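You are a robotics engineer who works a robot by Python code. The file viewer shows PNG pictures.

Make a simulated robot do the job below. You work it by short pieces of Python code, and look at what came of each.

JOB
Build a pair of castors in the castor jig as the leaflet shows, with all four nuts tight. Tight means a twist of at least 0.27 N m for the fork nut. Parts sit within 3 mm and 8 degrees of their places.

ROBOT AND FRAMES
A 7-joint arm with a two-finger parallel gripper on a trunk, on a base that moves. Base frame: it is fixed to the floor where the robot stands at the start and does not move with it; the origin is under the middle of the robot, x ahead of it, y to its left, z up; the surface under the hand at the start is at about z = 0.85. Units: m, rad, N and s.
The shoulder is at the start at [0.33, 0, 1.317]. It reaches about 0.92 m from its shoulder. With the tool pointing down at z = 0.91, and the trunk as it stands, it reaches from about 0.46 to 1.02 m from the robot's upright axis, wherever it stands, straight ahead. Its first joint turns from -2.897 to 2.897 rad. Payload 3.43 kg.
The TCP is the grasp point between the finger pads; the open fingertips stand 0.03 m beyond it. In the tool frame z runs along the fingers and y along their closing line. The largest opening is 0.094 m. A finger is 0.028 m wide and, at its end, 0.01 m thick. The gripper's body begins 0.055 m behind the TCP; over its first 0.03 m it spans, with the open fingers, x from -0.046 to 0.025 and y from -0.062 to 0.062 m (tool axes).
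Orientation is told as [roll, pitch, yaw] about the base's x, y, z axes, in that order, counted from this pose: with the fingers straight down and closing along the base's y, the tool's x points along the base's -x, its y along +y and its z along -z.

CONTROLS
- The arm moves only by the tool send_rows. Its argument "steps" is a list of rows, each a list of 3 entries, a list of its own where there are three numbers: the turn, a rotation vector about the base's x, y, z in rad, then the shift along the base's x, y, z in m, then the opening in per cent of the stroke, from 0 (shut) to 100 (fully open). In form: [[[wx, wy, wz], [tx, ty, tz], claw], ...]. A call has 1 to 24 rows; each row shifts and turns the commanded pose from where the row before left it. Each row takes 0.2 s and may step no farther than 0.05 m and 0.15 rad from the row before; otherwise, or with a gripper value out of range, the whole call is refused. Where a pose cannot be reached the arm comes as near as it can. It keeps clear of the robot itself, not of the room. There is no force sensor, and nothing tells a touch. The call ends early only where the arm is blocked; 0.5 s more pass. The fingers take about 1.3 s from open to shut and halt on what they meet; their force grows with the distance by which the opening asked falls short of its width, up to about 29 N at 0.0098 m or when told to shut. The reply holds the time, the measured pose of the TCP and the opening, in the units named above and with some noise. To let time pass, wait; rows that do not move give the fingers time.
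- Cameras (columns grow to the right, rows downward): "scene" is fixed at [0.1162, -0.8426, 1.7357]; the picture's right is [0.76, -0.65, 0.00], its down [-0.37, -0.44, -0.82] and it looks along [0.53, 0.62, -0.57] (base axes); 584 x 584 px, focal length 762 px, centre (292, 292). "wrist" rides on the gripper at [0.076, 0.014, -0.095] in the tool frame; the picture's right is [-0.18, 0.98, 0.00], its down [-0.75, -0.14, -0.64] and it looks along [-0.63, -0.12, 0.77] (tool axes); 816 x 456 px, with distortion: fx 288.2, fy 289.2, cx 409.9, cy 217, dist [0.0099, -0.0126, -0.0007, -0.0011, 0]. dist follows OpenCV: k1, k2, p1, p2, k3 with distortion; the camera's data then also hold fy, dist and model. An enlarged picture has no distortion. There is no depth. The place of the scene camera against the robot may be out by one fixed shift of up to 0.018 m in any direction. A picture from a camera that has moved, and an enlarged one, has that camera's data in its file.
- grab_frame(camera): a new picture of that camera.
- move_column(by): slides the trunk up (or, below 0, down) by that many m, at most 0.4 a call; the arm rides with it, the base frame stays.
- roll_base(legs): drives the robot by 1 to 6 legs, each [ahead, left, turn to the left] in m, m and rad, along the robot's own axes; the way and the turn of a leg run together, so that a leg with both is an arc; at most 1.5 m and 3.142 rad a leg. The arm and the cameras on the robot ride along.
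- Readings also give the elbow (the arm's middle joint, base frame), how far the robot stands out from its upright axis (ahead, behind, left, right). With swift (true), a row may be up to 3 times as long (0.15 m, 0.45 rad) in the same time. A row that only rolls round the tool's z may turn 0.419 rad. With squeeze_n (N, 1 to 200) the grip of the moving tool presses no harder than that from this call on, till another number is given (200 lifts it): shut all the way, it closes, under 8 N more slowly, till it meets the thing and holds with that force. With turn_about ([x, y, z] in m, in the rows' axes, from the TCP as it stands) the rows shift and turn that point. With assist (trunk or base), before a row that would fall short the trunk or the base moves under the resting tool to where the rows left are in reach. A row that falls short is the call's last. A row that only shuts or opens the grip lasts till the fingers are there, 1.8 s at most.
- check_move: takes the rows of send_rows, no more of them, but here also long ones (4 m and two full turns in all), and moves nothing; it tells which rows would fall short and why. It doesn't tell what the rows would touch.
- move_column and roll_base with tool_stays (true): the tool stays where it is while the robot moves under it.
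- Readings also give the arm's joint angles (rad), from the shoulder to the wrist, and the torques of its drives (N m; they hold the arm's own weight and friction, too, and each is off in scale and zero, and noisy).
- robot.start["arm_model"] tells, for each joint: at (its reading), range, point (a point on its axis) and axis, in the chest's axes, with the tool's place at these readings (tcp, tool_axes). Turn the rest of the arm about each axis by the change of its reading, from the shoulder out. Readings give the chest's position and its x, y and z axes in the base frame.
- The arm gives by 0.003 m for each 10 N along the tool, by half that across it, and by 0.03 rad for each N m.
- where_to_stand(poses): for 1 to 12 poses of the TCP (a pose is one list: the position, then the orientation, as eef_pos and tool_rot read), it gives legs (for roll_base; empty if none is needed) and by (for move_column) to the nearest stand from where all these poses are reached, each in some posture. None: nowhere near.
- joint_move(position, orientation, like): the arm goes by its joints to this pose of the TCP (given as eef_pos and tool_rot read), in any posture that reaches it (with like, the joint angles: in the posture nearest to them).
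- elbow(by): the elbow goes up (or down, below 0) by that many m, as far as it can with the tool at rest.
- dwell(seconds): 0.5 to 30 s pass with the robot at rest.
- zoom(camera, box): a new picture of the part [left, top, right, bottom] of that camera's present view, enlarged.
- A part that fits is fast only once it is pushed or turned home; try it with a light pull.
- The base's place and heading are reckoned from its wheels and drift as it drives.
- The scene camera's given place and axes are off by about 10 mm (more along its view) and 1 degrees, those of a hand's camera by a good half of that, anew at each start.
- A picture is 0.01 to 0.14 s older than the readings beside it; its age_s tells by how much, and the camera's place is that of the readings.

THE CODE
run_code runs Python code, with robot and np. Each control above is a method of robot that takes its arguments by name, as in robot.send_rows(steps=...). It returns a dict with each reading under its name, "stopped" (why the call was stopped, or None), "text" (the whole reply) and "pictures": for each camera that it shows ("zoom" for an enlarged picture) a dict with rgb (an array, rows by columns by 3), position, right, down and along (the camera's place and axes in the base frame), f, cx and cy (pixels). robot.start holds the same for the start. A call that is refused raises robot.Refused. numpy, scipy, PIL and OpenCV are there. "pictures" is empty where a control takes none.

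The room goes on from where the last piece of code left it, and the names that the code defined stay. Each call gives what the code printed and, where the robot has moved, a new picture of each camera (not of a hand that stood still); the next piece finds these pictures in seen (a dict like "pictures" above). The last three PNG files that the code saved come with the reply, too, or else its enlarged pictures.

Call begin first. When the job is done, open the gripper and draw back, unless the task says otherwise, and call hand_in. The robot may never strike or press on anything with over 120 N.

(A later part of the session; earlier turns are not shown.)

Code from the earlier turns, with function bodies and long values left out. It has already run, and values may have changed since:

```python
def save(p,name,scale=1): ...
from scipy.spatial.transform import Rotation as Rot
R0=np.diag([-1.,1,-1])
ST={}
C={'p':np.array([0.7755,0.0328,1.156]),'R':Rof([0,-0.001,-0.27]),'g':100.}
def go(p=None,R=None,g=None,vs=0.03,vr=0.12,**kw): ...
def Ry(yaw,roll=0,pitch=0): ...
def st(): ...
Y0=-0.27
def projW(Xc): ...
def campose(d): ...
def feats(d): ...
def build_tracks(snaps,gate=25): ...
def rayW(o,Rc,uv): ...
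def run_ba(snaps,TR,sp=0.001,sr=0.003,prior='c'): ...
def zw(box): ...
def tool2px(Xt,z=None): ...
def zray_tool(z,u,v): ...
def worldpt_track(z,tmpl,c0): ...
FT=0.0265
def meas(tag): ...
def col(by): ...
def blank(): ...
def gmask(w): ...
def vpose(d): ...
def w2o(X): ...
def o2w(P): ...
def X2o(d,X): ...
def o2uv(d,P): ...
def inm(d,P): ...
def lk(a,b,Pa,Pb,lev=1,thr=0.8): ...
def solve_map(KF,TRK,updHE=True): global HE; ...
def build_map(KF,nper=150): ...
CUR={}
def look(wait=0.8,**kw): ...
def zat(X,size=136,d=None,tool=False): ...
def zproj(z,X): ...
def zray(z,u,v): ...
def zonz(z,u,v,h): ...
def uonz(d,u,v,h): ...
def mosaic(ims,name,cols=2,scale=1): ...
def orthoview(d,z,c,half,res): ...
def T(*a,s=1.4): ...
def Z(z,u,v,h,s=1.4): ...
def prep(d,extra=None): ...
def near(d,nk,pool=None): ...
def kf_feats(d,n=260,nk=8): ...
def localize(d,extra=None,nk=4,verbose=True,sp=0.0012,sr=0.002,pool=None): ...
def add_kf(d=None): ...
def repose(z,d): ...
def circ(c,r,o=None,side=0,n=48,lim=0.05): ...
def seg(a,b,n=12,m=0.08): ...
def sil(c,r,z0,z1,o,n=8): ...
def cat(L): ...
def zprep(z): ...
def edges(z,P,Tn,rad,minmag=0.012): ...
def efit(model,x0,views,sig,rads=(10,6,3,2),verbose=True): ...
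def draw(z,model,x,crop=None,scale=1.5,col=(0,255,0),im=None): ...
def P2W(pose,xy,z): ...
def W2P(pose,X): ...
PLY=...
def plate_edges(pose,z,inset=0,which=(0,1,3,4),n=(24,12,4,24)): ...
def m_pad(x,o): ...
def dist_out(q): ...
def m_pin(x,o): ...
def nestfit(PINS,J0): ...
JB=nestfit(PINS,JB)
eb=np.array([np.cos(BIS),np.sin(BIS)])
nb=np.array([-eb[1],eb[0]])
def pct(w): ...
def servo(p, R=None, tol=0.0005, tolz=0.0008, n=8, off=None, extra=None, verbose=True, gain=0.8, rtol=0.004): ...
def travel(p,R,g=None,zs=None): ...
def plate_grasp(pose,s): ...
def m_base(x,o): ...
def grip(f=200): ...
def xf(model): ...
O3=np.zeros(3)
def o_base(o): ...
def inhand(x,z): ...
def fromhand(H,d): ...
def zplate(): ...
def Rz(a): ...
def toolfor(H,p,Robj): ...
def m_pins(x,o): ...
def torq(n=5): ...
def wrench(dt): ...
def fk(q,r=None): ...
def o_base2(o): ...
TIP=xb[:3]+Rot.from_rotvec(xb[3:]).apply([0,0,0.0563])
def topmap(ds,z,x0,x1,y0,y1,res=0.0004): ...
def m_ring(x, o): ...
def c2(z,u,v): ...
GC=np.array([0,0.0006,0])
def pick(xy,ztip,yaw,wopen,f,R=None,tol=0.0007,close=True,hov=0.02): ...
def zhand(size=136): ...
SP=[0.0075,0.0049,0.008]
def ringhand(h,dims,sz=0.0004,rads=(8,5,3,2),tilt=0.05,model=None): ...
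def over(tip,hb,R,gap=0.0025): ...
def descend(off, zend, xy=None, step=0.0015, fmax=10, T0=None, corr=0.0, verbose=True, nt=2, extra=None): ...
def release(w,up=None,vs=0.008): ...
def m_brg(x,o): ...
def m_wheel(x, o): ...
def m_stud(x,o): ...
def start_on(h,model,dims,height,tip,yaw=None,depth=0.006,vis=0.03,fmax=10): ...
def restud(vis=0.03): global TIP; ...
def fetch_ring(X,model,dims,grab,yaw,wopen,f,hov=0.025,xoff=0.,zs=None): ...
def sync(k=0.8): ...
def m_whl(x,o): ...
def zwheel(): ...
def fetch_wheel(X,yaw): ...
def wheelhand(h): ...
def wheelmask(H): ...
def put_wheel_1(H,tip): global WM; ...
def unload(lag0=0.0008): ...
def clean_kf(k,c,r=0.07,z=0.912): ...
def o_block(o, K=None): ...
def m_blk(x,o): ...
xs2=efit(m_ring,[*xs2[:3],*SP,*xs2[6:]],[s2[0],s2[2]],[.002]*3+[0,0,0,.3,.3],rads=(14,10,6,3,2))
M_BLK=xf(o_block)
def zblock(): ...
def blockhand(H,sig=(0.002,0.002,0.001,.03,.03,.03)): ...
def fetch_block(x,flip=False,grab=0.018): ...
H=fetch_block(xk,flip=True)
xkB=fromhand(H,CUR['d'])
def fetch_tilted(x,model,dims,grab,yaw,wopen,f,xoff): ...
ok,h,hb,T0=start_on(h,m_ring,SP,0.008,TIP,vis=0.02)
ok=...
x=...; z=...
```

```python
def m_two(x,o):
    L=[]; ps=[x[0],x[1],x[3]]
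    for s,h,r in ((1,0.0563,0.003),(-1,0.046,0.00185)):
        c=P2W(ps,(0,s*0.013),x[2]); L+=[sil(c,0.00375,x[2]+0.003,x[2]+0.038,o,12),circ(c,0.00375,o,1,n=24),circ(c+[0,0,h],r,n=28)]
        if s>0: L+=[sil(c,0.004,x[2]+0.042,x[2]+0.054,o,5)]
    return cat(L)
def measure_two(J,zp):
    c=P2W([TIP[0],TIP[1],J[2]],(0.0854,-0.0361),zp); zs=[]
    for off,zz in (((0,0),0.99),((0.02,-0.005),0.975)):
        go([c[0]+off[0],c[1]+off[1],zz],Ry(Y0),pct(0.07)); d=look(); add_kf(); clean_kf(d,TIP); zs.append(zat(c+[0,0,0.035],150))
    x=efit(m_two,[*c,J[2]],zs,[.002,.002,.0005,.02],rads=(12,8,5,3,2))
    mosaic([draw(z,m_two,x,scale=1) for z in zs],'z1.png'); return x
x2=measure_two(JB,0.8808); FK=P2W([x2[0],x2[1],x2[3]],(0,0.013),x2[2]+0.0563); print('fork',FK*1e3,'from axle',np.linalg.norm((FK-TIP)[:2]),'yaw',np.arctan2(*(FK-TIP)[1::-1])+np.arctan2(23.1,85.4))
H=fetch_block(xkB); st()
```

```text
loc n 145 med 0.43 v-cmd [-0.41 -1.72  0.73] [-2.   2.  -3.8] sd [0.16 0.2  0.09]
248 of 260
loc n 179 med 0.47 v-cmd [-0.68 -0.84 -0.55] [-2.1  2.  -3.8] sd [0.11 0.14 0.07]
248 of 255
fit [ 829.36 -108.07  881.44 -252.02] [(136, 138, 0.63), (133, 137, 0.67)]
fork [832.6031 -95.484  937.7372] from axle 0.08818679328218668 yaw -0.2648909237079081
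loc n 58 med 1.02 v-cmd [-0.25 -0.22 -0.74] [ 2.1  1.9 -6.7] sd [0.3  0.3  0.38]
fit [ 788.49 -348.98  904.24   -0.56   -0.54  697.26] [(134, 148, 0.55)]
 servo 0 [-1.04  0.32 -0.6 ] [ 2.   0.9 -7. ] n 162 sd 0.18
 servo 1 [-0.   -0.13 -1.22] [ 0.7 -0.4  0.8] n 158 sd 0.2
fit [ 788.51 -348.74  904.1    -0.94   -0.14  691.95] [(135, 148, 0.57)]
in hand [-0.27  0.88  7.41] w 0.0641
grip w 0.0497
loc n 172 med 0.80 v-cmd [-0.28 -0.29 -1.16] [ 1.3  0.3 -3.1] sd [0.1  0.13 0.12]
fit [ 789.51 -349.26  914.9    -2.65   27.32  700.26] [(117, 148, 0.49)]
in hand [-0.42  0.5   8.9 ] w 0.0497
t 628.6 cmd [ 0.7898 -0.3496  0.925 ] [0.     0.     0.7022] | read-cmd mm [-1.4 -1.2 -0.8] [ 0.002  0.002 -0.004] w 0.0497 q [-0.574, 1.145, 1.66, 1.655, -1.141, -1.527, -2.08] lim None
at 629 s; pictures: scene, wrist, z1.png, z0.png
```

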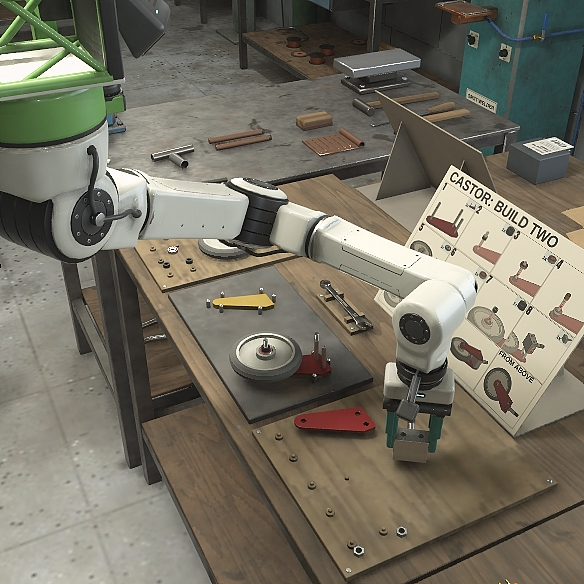

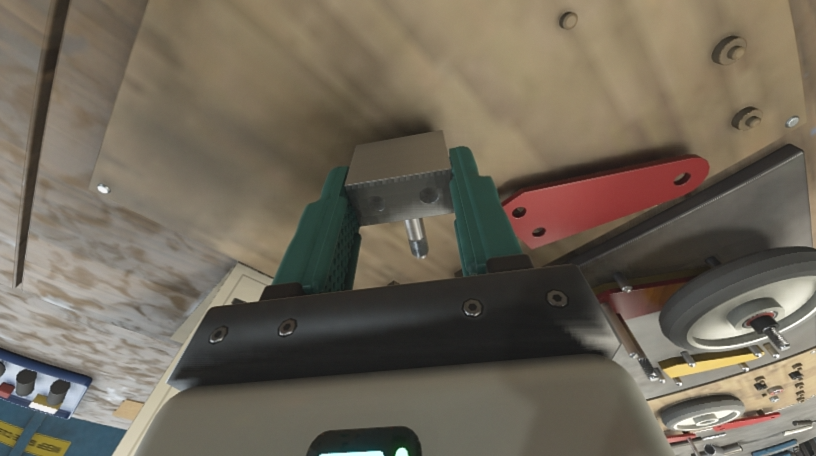

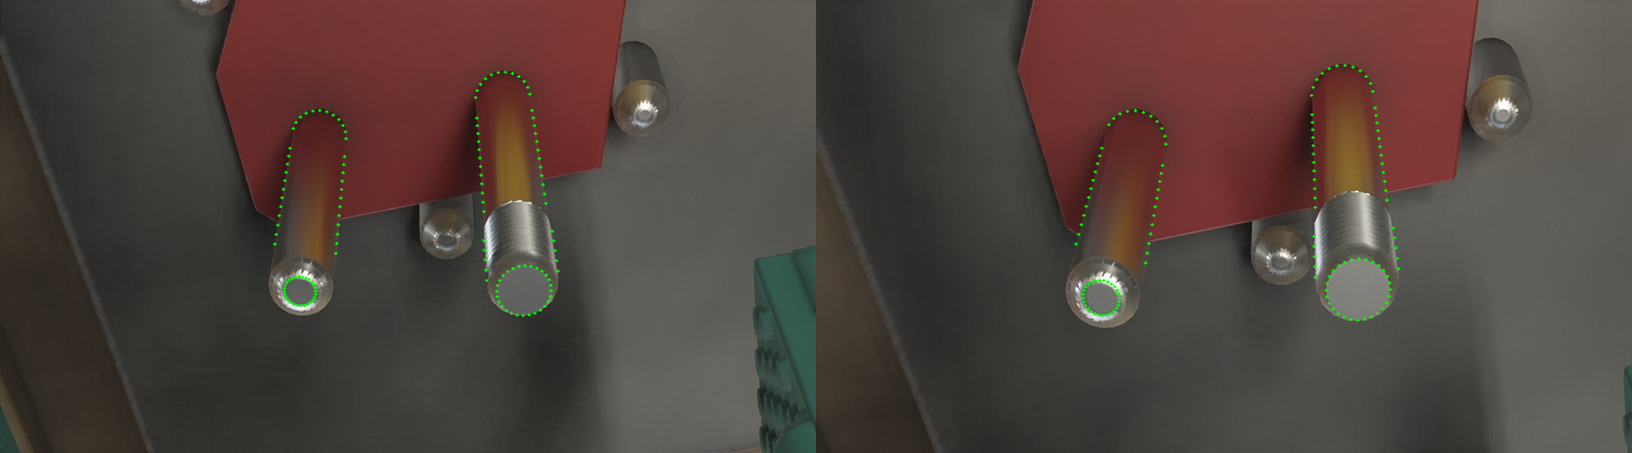

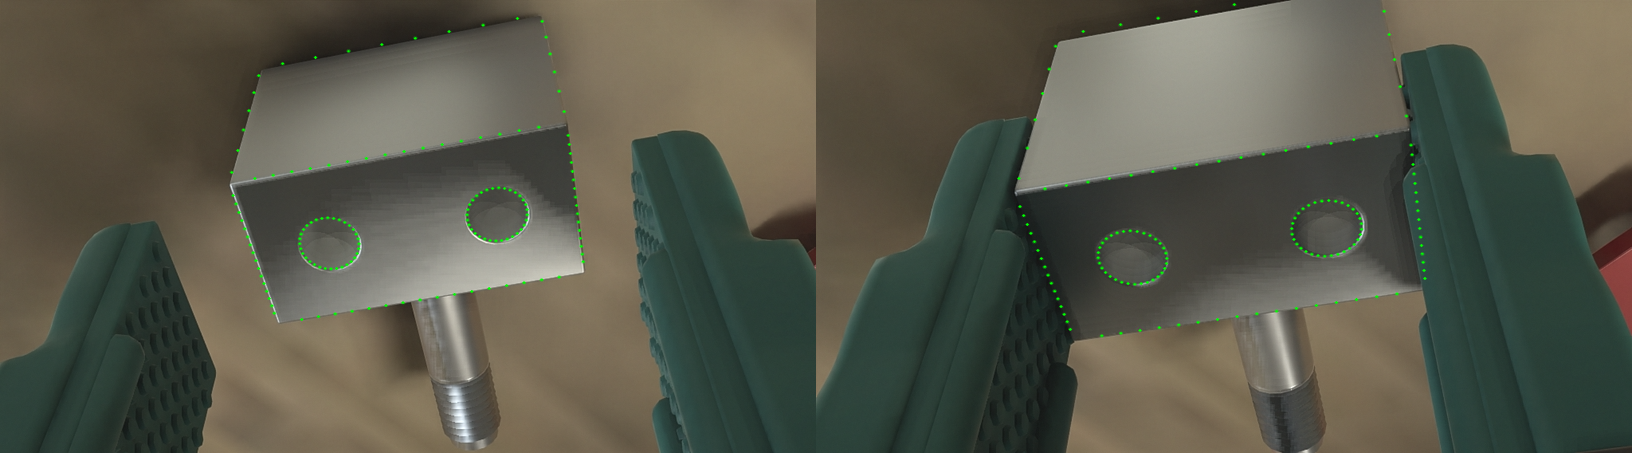

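```python
byaw=-0.263; BC=P2W([FK[0],FK[1],byaw],(0,-0.013),FK[2])
H=(np.array([0.0,0.0006,0.008]),R0.T@np.eye(3))
p,R=toolfor(H,BC+[0,0,0.042+0.004],Rz(byaw))
go([C['p'][0],C['p'][1],1.005],vs=0.012); go([p[0],p[1],1.005],R,vs=0.02); go(p,vs=0.005); look()
def blockhand2(H,sig=(0.002,0.002,0.001,.005,.005,.005)):
    zs=[zat([0,0,0.012],190,tool=True),zat([0.013,0,0.04],190,tool=True)]
    x=efit(M_BLK,fromhand(H,CUR['d']),zs,sig,rads=(14,10,6,3,2)); H=inhand(x,zs[0]); print('in hand',(H[0]*1e3).round(2),(Rot.from_matrix(H[1]@R0).as_rotvec()*1e3).round(1),'w',ST['w'])
    mosaic([draw(z,m_two,x2,scale=1,im=draw(z,M_BLK,x,scale=1),col=(255,0,255)) for z in zs],'z0.png'); return H,x
H,x=blockhand2(H)
```

```text
loc n 176 med 0.24 v-cmd [-0.38 -0.15 -0.34] [-0.9  1.  -3.2] sd [0.07 0.09 0.04]
fit [ 828.76 -108.1   983.07   -0.22    1.56 -265.28] [(115, 148, 0.25), (67, 148, 0.35)]
in hand [0.09 0.68 8.33] [-0.7  0.8 -0.9] w 0.0497
at 635 s; pictures: scene, wrist, z0.png
```

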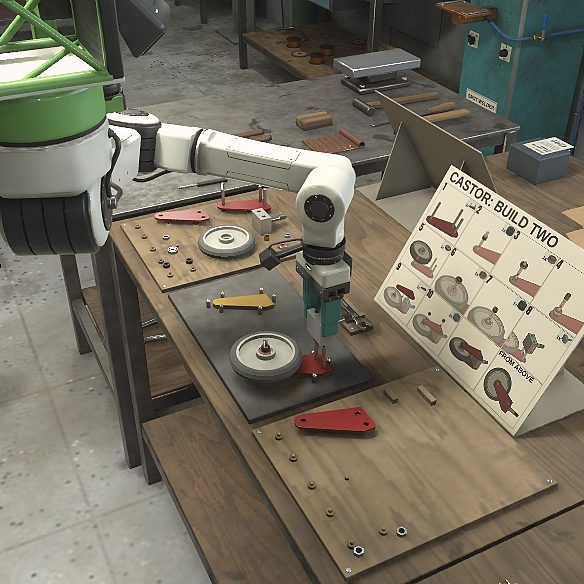

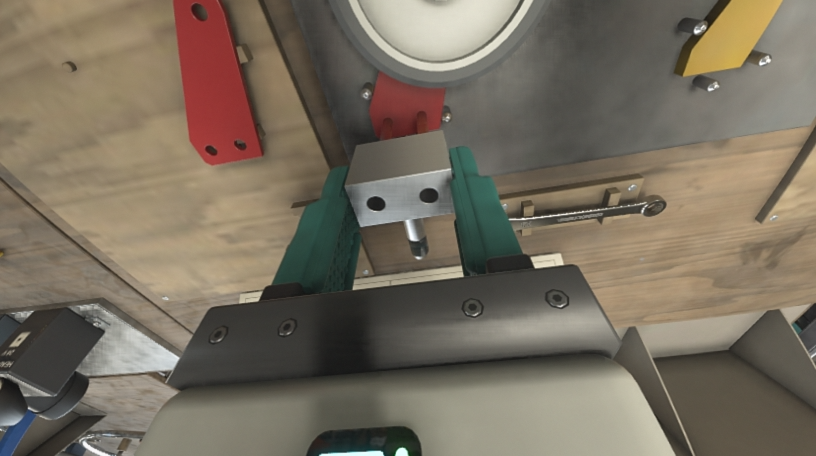

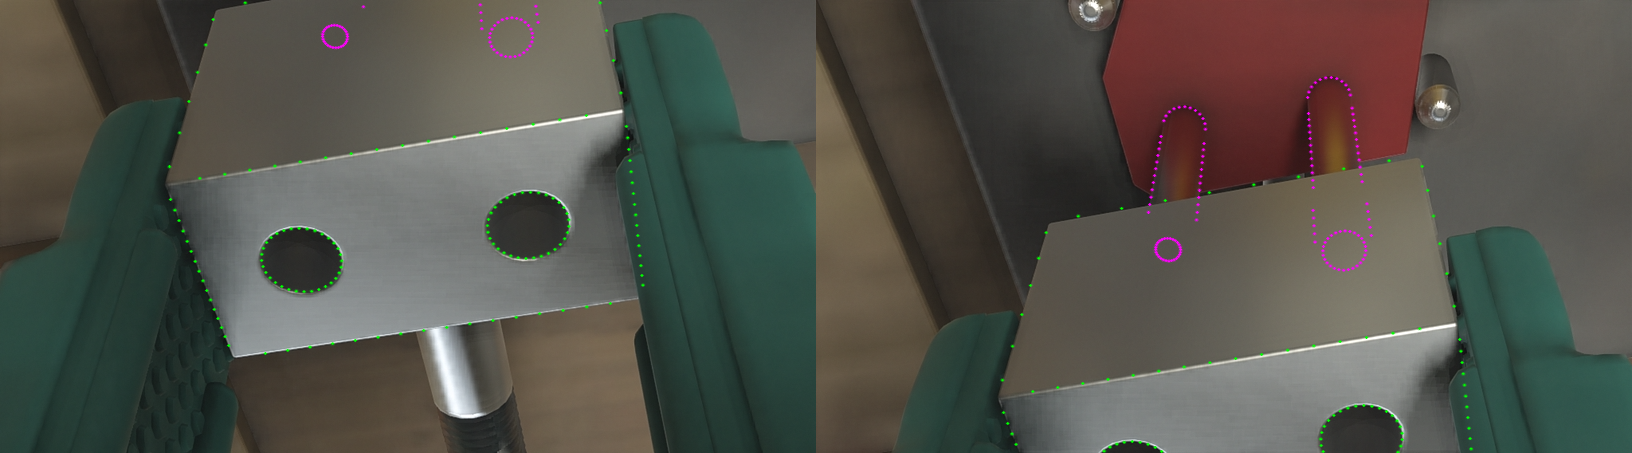

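```python
def put_block(H,BC,byaw,zplate):
    p,R=toolfor(H,BC,Rz(byaw)); hb=H[0]+H[1]@[0,0,-0.042]
    servo(BC+[0,0,0.002],R,off=hb,tol=0.0004,tolz=0.001,n=12)
    ok,T0=descend(hb,BC[2]-0.016,BC[:2],step=0.002,corr=0.3)
    if ok: ok,T0=descend(hb,zplate+0.003,BC[:2],step=0.005,corr=0.5,nt=1,fmax=12)
    if ok: ok,T0=descend(hb,zplate-0.002,BC[:2],step=0.0015,corr=0.5,fmax=8)
    return ok
print(put_block(H,BC,byaw,0.8808)); H2,x=blockhand2(H)
```

```text
servo 0 [-0.52 -0.03  1.34] [-0.1  1.4 -2.3] n 172 sd 0.09
 servo 1 [-0.32  0.04  0.39] [-0.3  1.5 -2.3] n 179 sd 0.09
  at [  0.07   0.1  937.82] lag -0.51 F [-0.4  0.1  0.3] w 0.0497
  at [ -0.39   0.16 935.45] lag -0.88 F [ 0.5 -0.3  0.5] w 0.0497
  at [ -0.2    0.01 933.85] lag -0.48 F [ 0.5 -0.5 -0.3] w 0.0497
  at [  0.19   0.13 931.93] lag -0.41 F [-1.4 -0.3 -1.2] w 0.0497
  at [  0.02  -0.56 929.98] lag -0.35 F [-0.7  0.3  0.3] w 0.0497
  at [  0.46  -0.42 928.11] lag -0.23 F [-0.5 -0.8  0.4] w 0.0497
  at [  0.2    0.45 926.23] lag -0.10 F [ 0.5  0.4 -1.2] w 0.0497
  at [ -0.25  -0.42 923.88] lag -0.45 F [ 0.8  0.1 -0.7] w 0.0497
  at [  0.04   0.38 922.11] lag -0.22 F [-0.   0.  -0.1] w 0.0497
  at [  0.46   0.43 917.31] lag -0.02 F [-0.5  0.7  1.6] w 0.0497
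  at [  0.03  -0.48 911.83] lag -0.50 F [-0.4 -0.3  0. ] w 0.0497
  at [ -0.29  -0.2  907.18] lag -0.15 F [ 2.7 -0.3 -1.3] w 0.0497
  at [ -0.3    0.15 901.85] lag -0.48 F [ 1.9  0.  -0.2] w 0.0497
  at [ -0.63  -0.12 896.66] lag -0.67 F [ 5.3 -1.8  2.3] w 0.0497
  at [ -0.5   -0.49 891.45] lag -0.89 F [ 0.1 -0.3  0.4] w 0.0497
  at [  0.16  -0.17 885.88] lag -1.46 F [1.1 0.6 0.9] w 0.0497
  at [  0.09   0.33 884.11] lag -1.15 F [ 1.8 -1.1  0.7] w 0.0497
  at [  0.45   0.41 882.84] lag -0.92 F [-0.7 -0.7  0.8] w 0.0497
  at [  0.6    0.35 881.91] lag -0.34 F [ 0.2 -0.2 -0.1] w 0.0497
  at [  0.61  -0.28 879.89] lag -0.87 F [ 0.  -0.3  1.7] w 0.0497
  at [  0.09  -0.27 879.79] lag 0.12 F [1.9 1.2 5.1] w 0.0497
  at [  0.03  -0.33 879.81] lag 1.13 F [2.  0.3 4.8] w 0.0497
  at [  0.04  -0.2  879.81] lag 2.14 F [ 0.6 -2.1  6.9] w 0.0497
  at [  0.05  -0.18 879.77] lag 3.11 F [ 1.5 -2.5  9.1] w 0.0497
False
fit [ 829.34 -108.25  921.73    1.31    2.21 -265.78] [(106, 148, 0.37), (69, 148, 0.33)]
in hand [0.1  0.7  8.36] [-0.6  1.3 -0.8] w 0.0497
at 679 s; pictures: scene, wrist, z0.png
```

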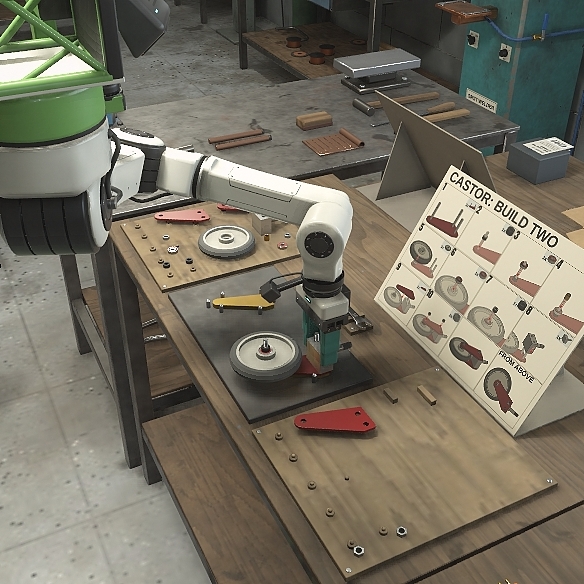

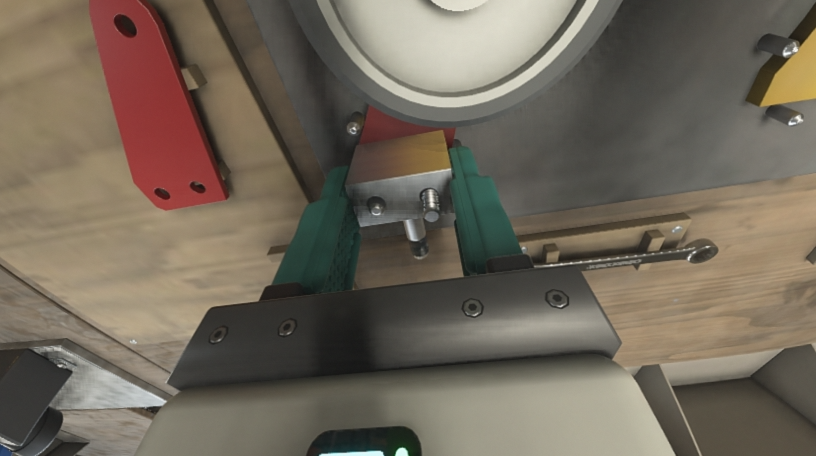

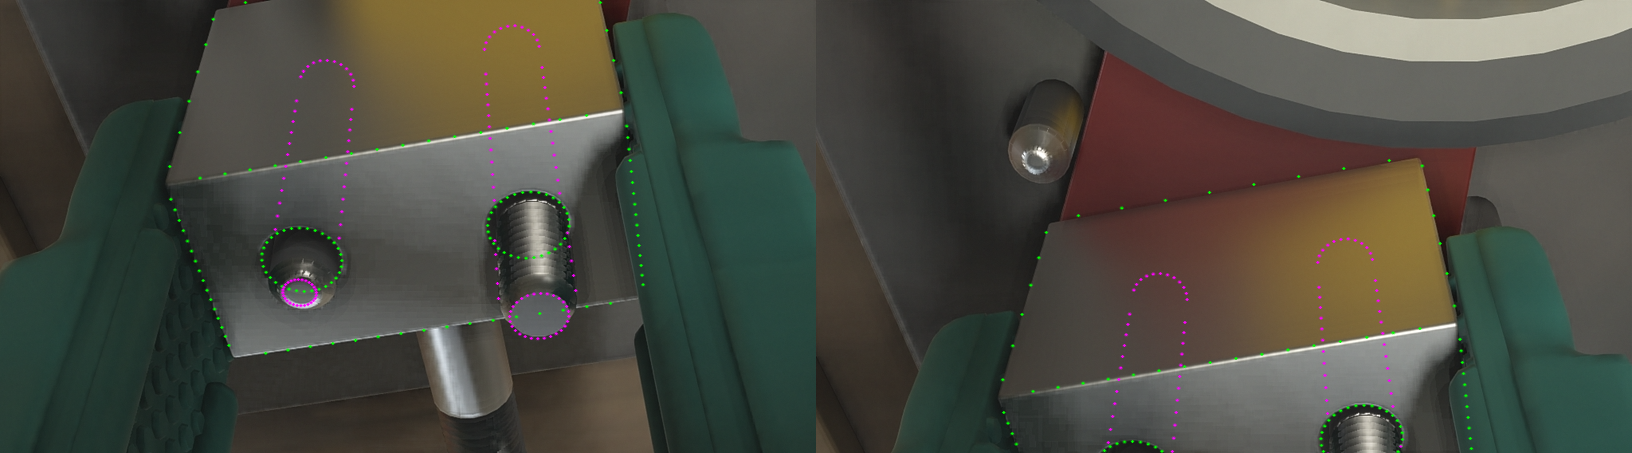

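```python
unload(0.0); release(0.062,0.985)
def measure_tips(J):
    global TIP,FK
    xy,yaw=plate_grasp([TIP[0],TIP[1],J[2]],0.048)
    go([*xy,0.975],Ry(yaw),100); d=look(); sync(0.5); add_kf(); clean_kf(d,TIP); clean_kf(d,FK,0.045,0.915)
    za=zat(TIP-[0,0,0.005]); zb=zat(FK-[0,0,0.005])
    go([xy[0]-0.0,xy[1]+0.0,0.975],Ry(yaw+0.7)); d=look(); zc=zat(TIP-[0,0,0.005]); zd=zat(FK-[0,0,0.005])
    xa=efit(m_tip,TIP,[za,zc],[.001,.001,.001],rads=(10,6,3,2)); xf_=efit(m_tip,FK,[zb,zd],[.001,.001,.001],rads=(10,6,3,2))
    zt=(xa[2]+xf_[2])/2
    TIP=efit(m_tip,[*xa[:2],zt],[za],[.001,.001,0],rads=(6,3,2)); FK=efit(m_tip,[*xf_[:2],zt],[zb],[.001,.001,0],rads=(6,3,2))
    print('dist',np.linalg.norm(TIP-FK),'yaw',np.arctan2(*(FK-TIP)[1::-1])+np.arctan2(23.1,85.4))
    mosaic([draw(z,m_tip,x,crop=400,scale=1.5) for z,x in ((za,TIP),(zc,TIP),(zb,FK),(zd,FK))],'z1.png',4)
def m_tip(x,o): return cat([circ(x[:3],0.00295,n=36),sil(x[:2],0.0039,x[2]-0.008,x[2]-0.002,o,5)])
measure_tips(JB)
HOLE=0.0047
def o_top(o,r=None,f=(.0854,-.0231),g=(.0854,-.0491)):
    L=[plate_edges(O3,0,0.0001,(0,1,3,4),(24,10,4,24))]+[seg([*PLY[i],0],[*PLY[(i+1)%12],0],2,0.3) for i in range(5,12)]
    L+=[circ([*q,0],r or HOLE,n=36) for q in ((0,0),f,g)]
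    return cat(L)
M_TOP=xf(o_top)
PT0=np.array([0.7155,-0.191,0.8784,0,0,-0.268]); xy,yaw=plate_grasp(PT0[[0,1,5]],0.048)
travel([*xy,0.985],Ry(yaw),pct(0.066)); go([*xy,0.935],vs=0.015); d=look(); sync(0.4); add_kf()
zs=[zat(P2W(PT0[[0,1,5]],(0.005,0),0.8784),200),zat(P2W(PT0[[0,1,5]],(0.07,-0.03),0.8784),200)]
def m_top2(x,o): return xf(lambda oo:o_top(oo,x[6],(x[7],x[8]),(x[9],x[10])))(x,o)
xt=efit(M_TOP,PT0,zs,[.004,.004,.0007,.002,.002,.03],rads=(40,25,15,8,4,2))
xt2=efit(m_top2,[*xt,HOLE,.0854,-.0231,.0854,-.0491],zs,[.002,.002,.0005,.002,.002,.01]+[.0005]*5,rads=(5,3,2))
mosaic([draw(z,m_top2,xt2,scale=1) for z in zs],'z0.png')
```

```text
loc n 115 med 0.52 v-cmd [-0.65 -1.06 -0.52] [ 0.1 -0.9 -2.4] sd [0.18 0.18 0.08]
216 of 247
164 of 216
loc n 113 med 0.49 v-cmd [ 0.52  0.57 -0.92] [-0.5 -0.3 -5.3] sd [0.14 0.15 0.09]
fit [756.48 -51.08 937.56] [(46, 46, 0.34), (46, 46, 0.9)]
fit [832.62 -95.52 937.43] [(45, 46, 0.19), (46, 46, 0.31)]
fit [756.52 -51.12 937.5 ] [(46, 46, 0.18)]
fit [832.6  -95.49 937.5 ] [(45, 46, 0.13)]
dist 0.0880792467970357 yaw -0.2638934935943481
loc n 115 med 0.90 v-cmd [ 0.62  0.39 -1.13] [-0.3  3.  -2.3] sd [0.14 0.13 0.22]
fit [ 715.78 -192.72  877.88   -0.99    0.1  -268.69] [(64, 184, 0.57), (116, 184, 0.55)]
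fit [ 715.82 -192.57  878.28   -1.31    0.12 -270.41    4.68   84.99  -22.99   85.27  -48.87] [(64, 184, 0.62), (116, 184, 0.27)]
at 692 s; pictures: scene, wrist, z1.png, z0.png
```

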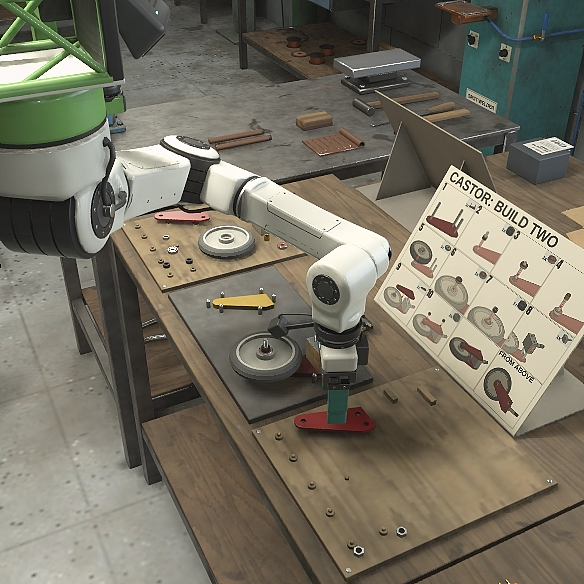

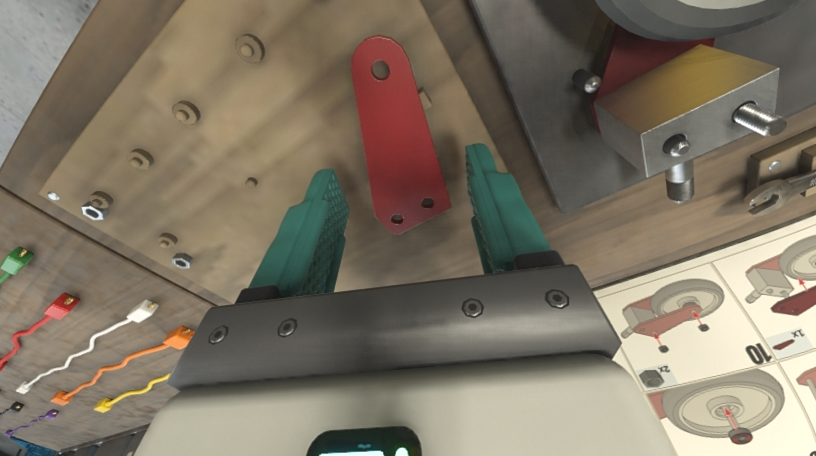

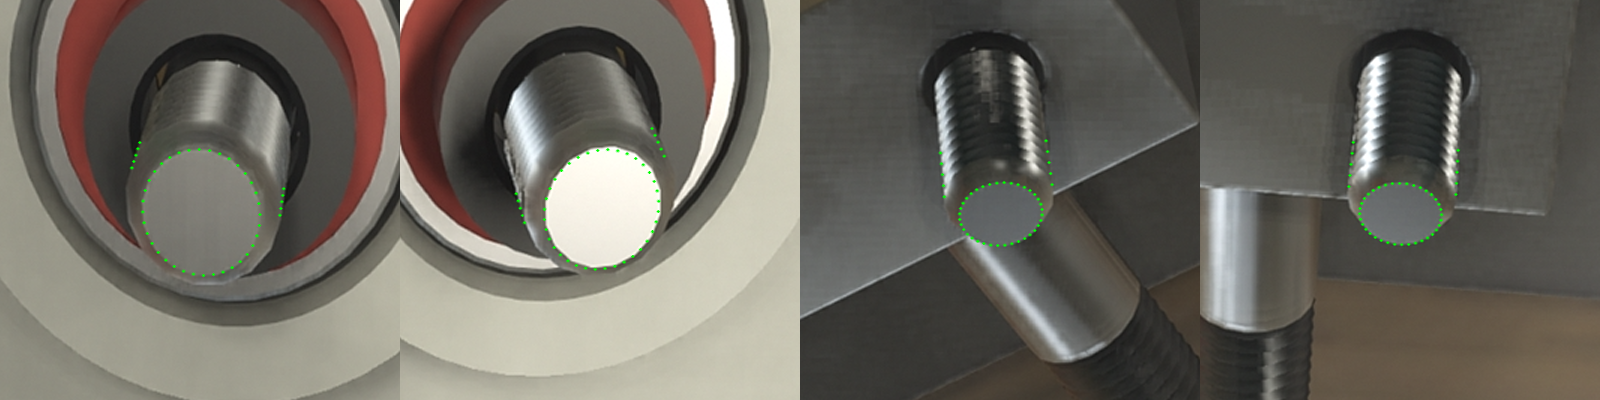

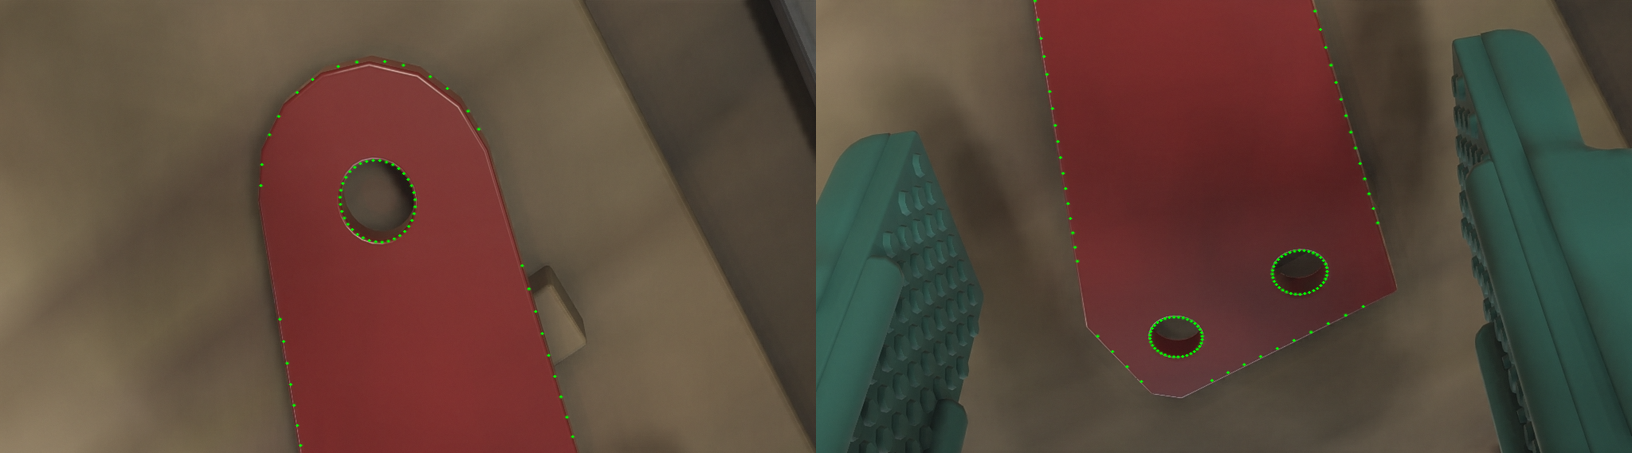

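```python
def o_top(o,r=None,f=(.085,-.023),g=(.0851,-.049)):
    L=[plate_edges(O3,0,0.0001,(0,1,3,4),(24,10,4,24))]+[seg([*PLY[i],0],[*PLY[(i+1)%12],0],1,0.5) for i in range(5,12)]
    L+=[circ([*q,0],r or HOLE,n=36) for q in ((0,0),f,g)]
    return cat(L)
M_TOP=xf(o_top); xt=xt2[:6].copy()
for uv in ((586,342),(556,362),(553,277)):
    q=W2P(xt[[0,1,5]],zonz(zs[0],*uv,0.8734)); print('support s,n',q@eb,q@nb)
def ztop(): return [zat([0.046,0,0.018],200,tool=True),zat([-0.02,0,0.018],200,tool=True)]
def tophand(H,sig=(0.002,0.002,0.001,.03,.03,.03),rads=(10,6,3,2),name='z0.png'):
    zs=ztop(); x=efit(M_TOP,fromhand(H,CUR['d']),zs,sig,rads=rads); H=inhand(x,zs[0]); print('in hand',(H[0]*1e3).round(2),'w',ST['w'])
    mosaic([draw(z,M_TOP,x,scale=1) for z in zs],name); return H,x
def fetch_top(xt,s):
    xy,yaw=plate_grasp(xt[[0,1,5]],s); R=Ry(yaw); off=GC+[0,0,FT]; tgt=np.array([*xy,xt[2]-0.0085]); d=CUR['d']
    go(tgt-R@off+[0,0,0.018],R,vs=0.01); go(tgt-R@off-0.5*(d['vp']-d['cp']),R,vs=0.005); servo(tgt,R,off=off,tol=0.0006,tolz=0.0008,n=6)
    d=CUR['d']; H,x=tophand(inhand(xt,dict(tR=d['vR'],tp=d['vp'])),(.002,.002,.0005,.002,.002,.02))
    grip(200); go(C['p']+[0,0,0.012],vs=0.004); look(); return tophand(H,rads=(16,10,6,3,2))
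```

```text
support s,n 0.023621667714031166 0.02341365310484052
support s,n 0.0255978356674237 0.01892093959311106
support s,n 0.014304135572269608 0.020204171953418545
at 692 s; pictures: none, as the robot has not moved
```

```python
H,x=fetch_top(xt,0.044)
def hover_top(H):
    yaw=np.arctan2(*(FK-TIP)[1::-1])+np.arctan2(23,85); zt=(TIP[2]+FK[2])/2
    mid=np.array([*((TIP+FK)/2)[:2],zt]); ml=np.array([0.0425,-0.0115,-0.005])
    p,R=toolfor(H,mid+[0,0,0.012]-Rz(yaw)@ml,Rz(yaw))
    go([C['p'][0],C['p'][1],0.985],vs=0.012); go([p[0],p[1],0.985],R,vs=0.02); go(p,vs=0.005); look()
    H,x=tophand(H,name='z1.png'); p,R=toolfor(H,mid+[0,0,0.0025]-Rz(yaw)@ml,Rz(yaw)); hb=H[0]+H[1]@ml
    go(p-0.5*(CUR['d']['vp']-CUR['d']['cp']),R,vs=0.004)
    servo(mid+[0,0,0.0025],R,off=hb,tol=0.0004,tolz=0.001,n=12,rtol=0.0035)
    x=fromhand(H,CUR['d']); Rp=Rot.from_rotvec(x[3:]).as_matrix()
    print('axle hole',((x[:3]+Rp@[0,0,-0.005]-TIP)*1e3).round(2),'fork hole',((x[:3]+Rp@[.085,-.023,-0.005]-FK)*1e3).round(2))
    zs=ztop(); mosaic([draw(z,m_tip,X,scale=1,im=draw(z,M_TOP,x,scale=1),col=(255,0,255)) for z,X in zip(zs,(TIP,FK))],'z1.png')
    return H,hb,mid
H,hb,mid=hover_top(H)
```

```text
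servo 0 [ 1.1   1.13 -0.85] [-0.9  2.2  0.1] n 127 sd 0.12
 servo 1 [-0.79  0.25 -0.18] [-0.7  2.3  0.1] n 126 sd 0.11
 servo 2 [ 0.17 -0.43 -0.53] [-0.6  2.4 -0.1] n 130 sd 0.11
fit [ 715.7  -192.59  878.23   -1.75   -0.67 -268.69] [(51, 177, 0.42), (117, 177, 0.75)]
in hand [44.5   0.73 17.59] w 0.0658
grip w 0.045
loc n 164 med 0.68 v-cmd [-0.55  0.76 -1.07] [-0.2  3.3 -4.5] sd [0.09 0.09 0.09]
fit [ 714.44 -192.74  890.84   -4.87    1.15 -269.19] [(49, 177, 0.33), (106, 177, 0.78)]
in hand [44.44  0.43 17.49] w 0.045
loc n 161 med 0.29 v-cmd [-0.22  0.25 -0.78] [ 2.8 -1.1 -4.8] sd [0.09 0.08 0.04]
fit [ 756.4   -50.68  953.89   -0.69    3.21 -267.64] [(48, 177, 0.3), (107, 177, 0.41)]
in hand [44.48  0.37 17.36] w 0.045
 servo 0 [ 0.46  0.79 -0.71] [-0.2  3.5 -3.8] n 154 sd 0.11
 servo 1 [-0.26 -0.17 -0.1 ] [-0.4  3.3 -4. ] n 153 sd 0.11
axle hole [-0.16 -0.03  2.51] fork hole [-0.36 -0.32  2.28]
at 709 s; pictures: scene, wrist, z0.png, z1.png
```

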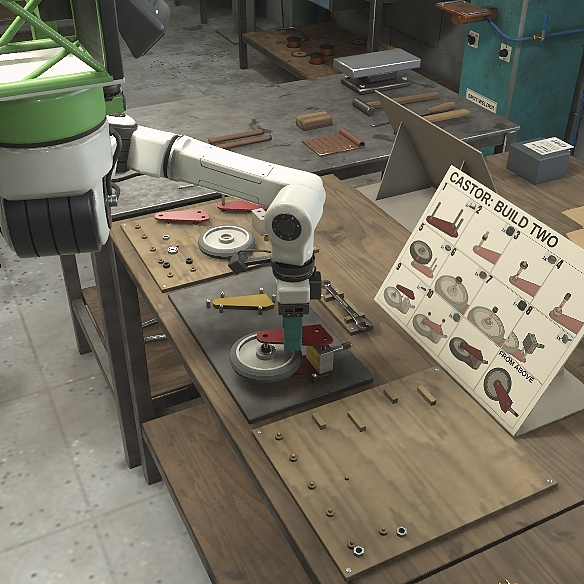

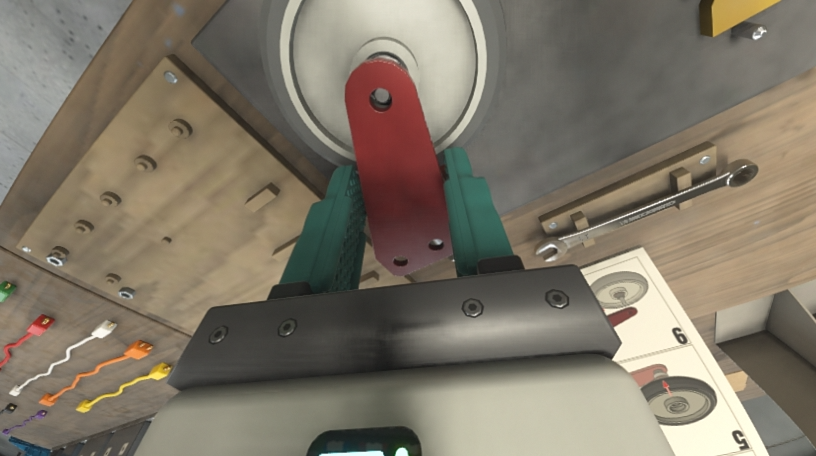

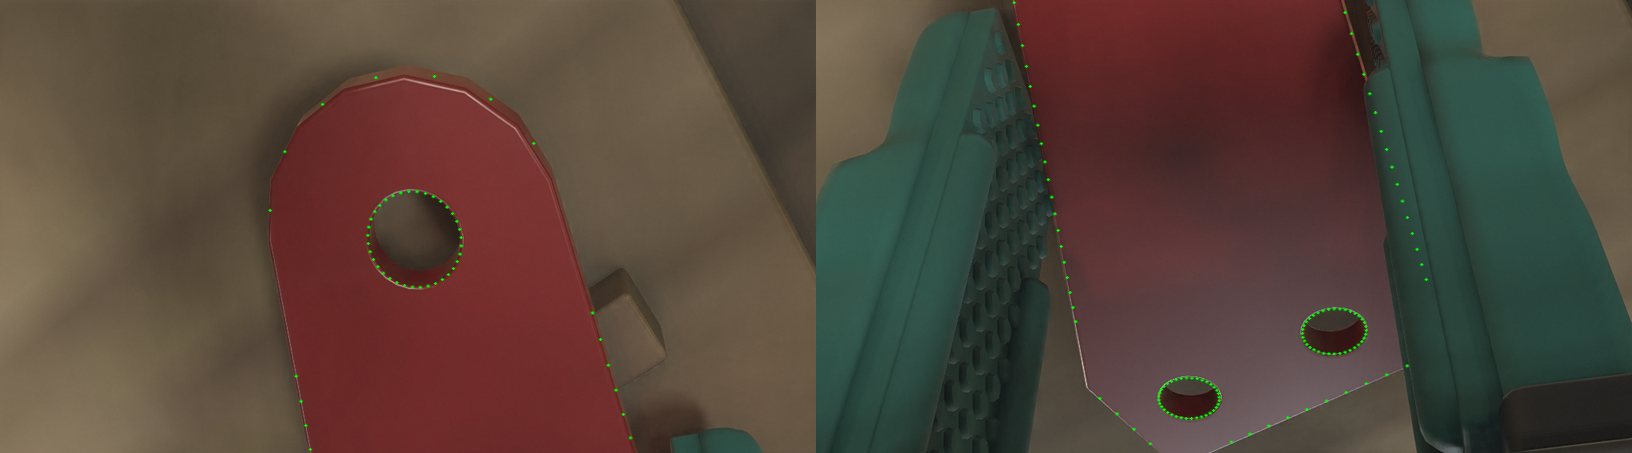

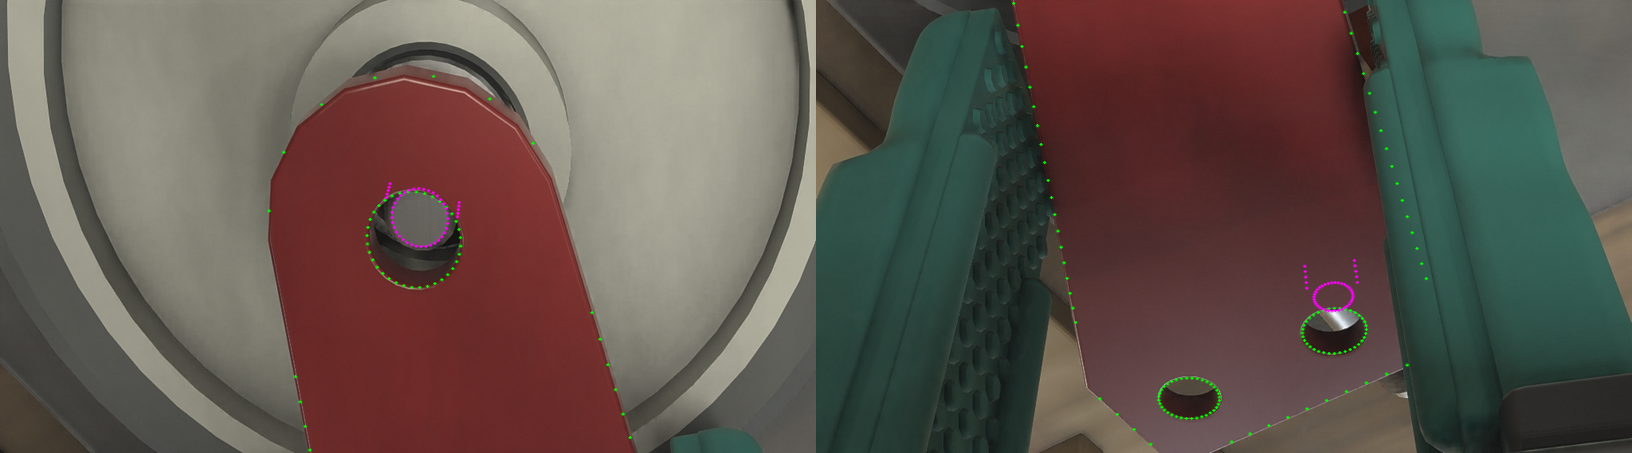

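```python
ok,T0=descend(hb,0.9205,mid[:2],step=0.0015,corr=0.3,fmax=6); print(ok)
H2,x=tophand(H)
```

```text
at [ -0.04  -0.05 938.38] lag -1.07 F [ 1.1 -0.2 -1. ] w 0.045
  at [ -0.53  -0.68 936.87] lag -1.08 F [-0.4  0.4 -0.4] w 0.045
  at [ -0.36  -0.65 935.3 ] lag -1.15 F [-1.7  0.8 -1.5] w 0.045
  at [  0.47   0.2  933.81] lag -1.14 F [ 0.5 -1.6 -1.3] w 0.045
  at [  0.08  -0.42 932.26] lag -1.19 F [ 0.6 -1.1 -2.3] w 0.045
  at [ -0.56   0.21 930.71] lag -1.24 F [ 0.1 -1.  -1.8] w 0.045
  at [ -0.34   0.41 929.17] lag -1.27 F [ 0.3 -0.1 -1.5] w 0.045
  at [  0.4    0.22 927.57] lag -1.37 F [-1.6  0.8  1.1] w 0.045
  at [  0.56   0.24 925.81] lag -1.63 F [ 3.  -2.4 -2.8] w 0.045
  at [  0.6    0.19 924.85] lag -1.10 F [-0.1 -0.6 -2. ] w 0.045
  at [  0.16  -0.51 923.32] lag -1.13 F [ 1.  -0.9 -0.9] w 0.045
  at [  0.26  -0.49 922.45] lag -0.50 F [-1.2  1.  -0. ] w 0.045
  at [  0.25  -0.54 922.4 ] lag 0.97 F [-0.1  0.2  3.5] w 0.045
  at [  0.18  -0.55 922.23] lag 2.31 F [ 1.1 -1.6  7.3] w 0.045
False
fit [ 756.91  -51.53  928.19   -0.68   11.1  -267.66] [(41, 177, 0.85), (105, 177, 0.55)]
in hand [44.37  0.44 16.31] w 0.045
at 732 s; pictures: scene, wrist, z0.png
```

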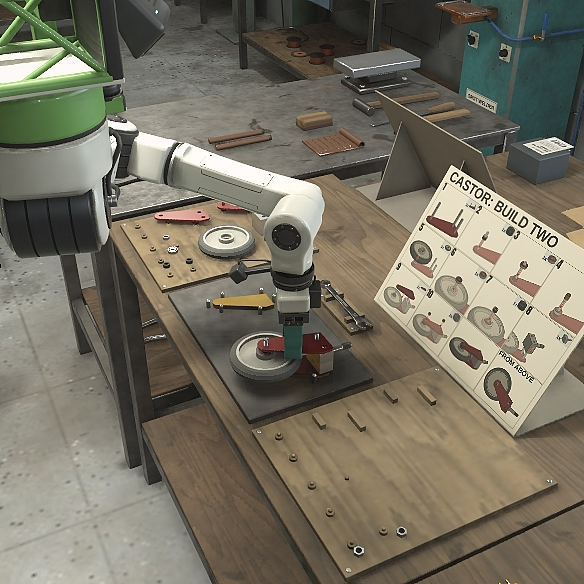

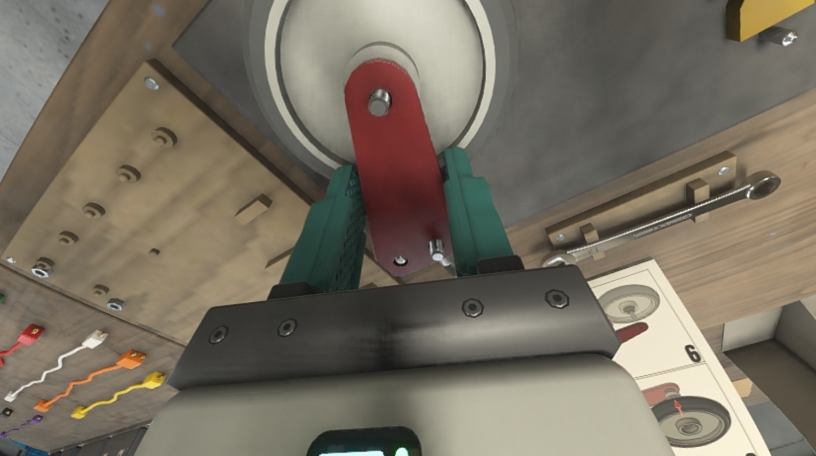

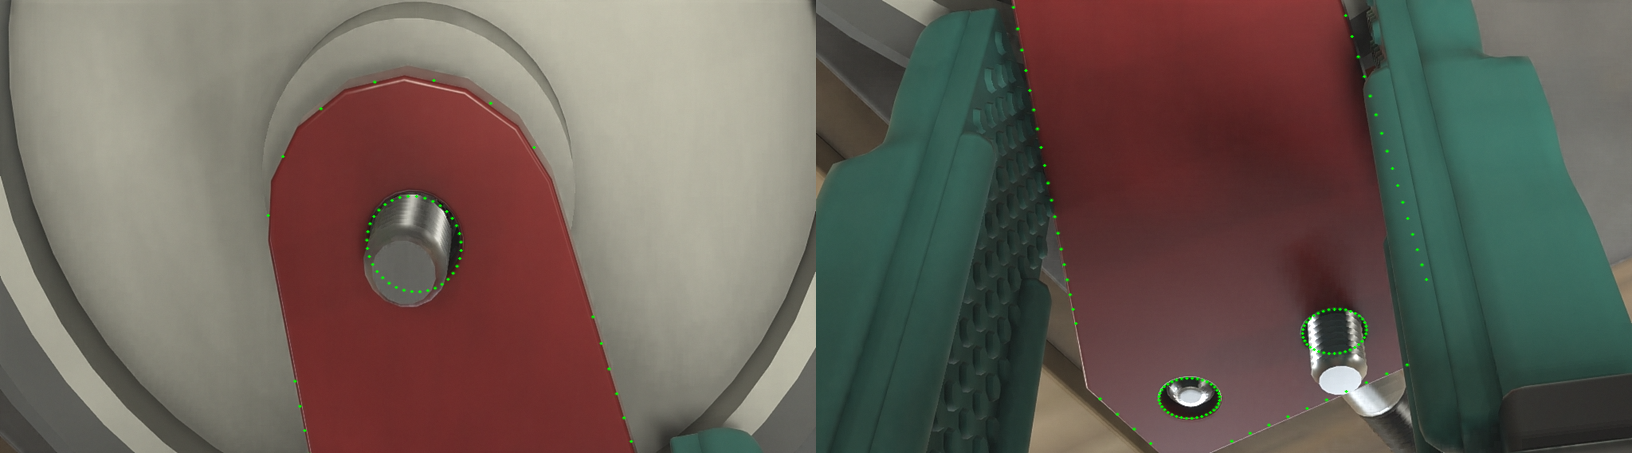

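```python
unload(-0.0005); release(0.058,0.98)
def tip_at(X,yaw=Y0):
    go([X[0],X[1],0.972],Ry(yaw),pct(0.03)); d=look(); sync(0.5); add_kf(); clean_kf(d,TIP); clean_kf(d,FK,0.05,0.92); clean_kf(d,(FK+TIP)/2,0.04,0.927)
    z=zat(X-[0,0,0.003]); x=efit(m_tip,X,[z],[.001,.001,0],rads=(10,6,3,2)); return x,draw(z,m_tip,x,scale=1,crop=450)
TIP,i1=tip_at(TIP); FK,i2=tip_at(FK)
r=robot.zoom(camera='scene',box=[225,295,365,435]); mosaic([i1,i2,r['pictures']['zoom']],'z0.png',3)
NU=[np.array([0.679,-0.432,0.869]),np.array([0.613,-0.416,0.869])]
travel([0.65,-0.42,0.985],Ry(Y0),pct(0.07)); go([0.65,-0.42,0.93],vs=0.015); d=look(); sync(0.5); add_kf()
NZ=[[zat(n)] for n in NU]
go([0.645,-0.41,0.93],Ry(Y0-1.1),vs=0.015); d=look(); add_kf()
for n,l in zip(NU,NZ): l.append(zat(n))
mosaic([z['rgb'][:,180:636] for l in NZ for z in l],'z1.png',4); st()
```

```text
loc n 219 med 0.22 v-cmd [ 0.84  0.68 -1.3 ] [ 2.2 -0.9 -2. ] sd [0.06 0.06 0.03]
226 of 260
221 of 226
221 of 221
fit [756.58 -50.7  937.5 ] [(44, 46, 0.23)]
loc n 138 med 0.48 v-cmd [-1.18 -0.24 -0.36] [ 2.1 -1.  -2.2] sd [0.13 0.16 0.07]
230 of 259
207 of 230
205 of 207
fit [832.77 -95.41 937.5 ] [(46, 46, 0.24)]
loc n 120 med 0.65 v-cmd [-0.49 -1.4  -1.04] [ 0.4 -0.9 -3.1] sd [0.13 0.15 0.13]
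loc n 115 med 0.60 v-cmd [-0.29 -0.13 -0.36] [ 0.1 -3.4 -2.6] sd [0.16 0.19 0.22]
t 749.0 cmd [ 0.645 -0.41   0.93 ] [ 0.    0.   -1.37] | read-cmd mm [-0.5 -1.2  1.6] [-0.    -0.003 -0.003] w 0.0699 q [-0.295, 1.272, 1.831, 1.861, -1.203, -1.419, -0.531] lim None
at 749 s; pictures: scene, wrist, z0.png, z1.png
```

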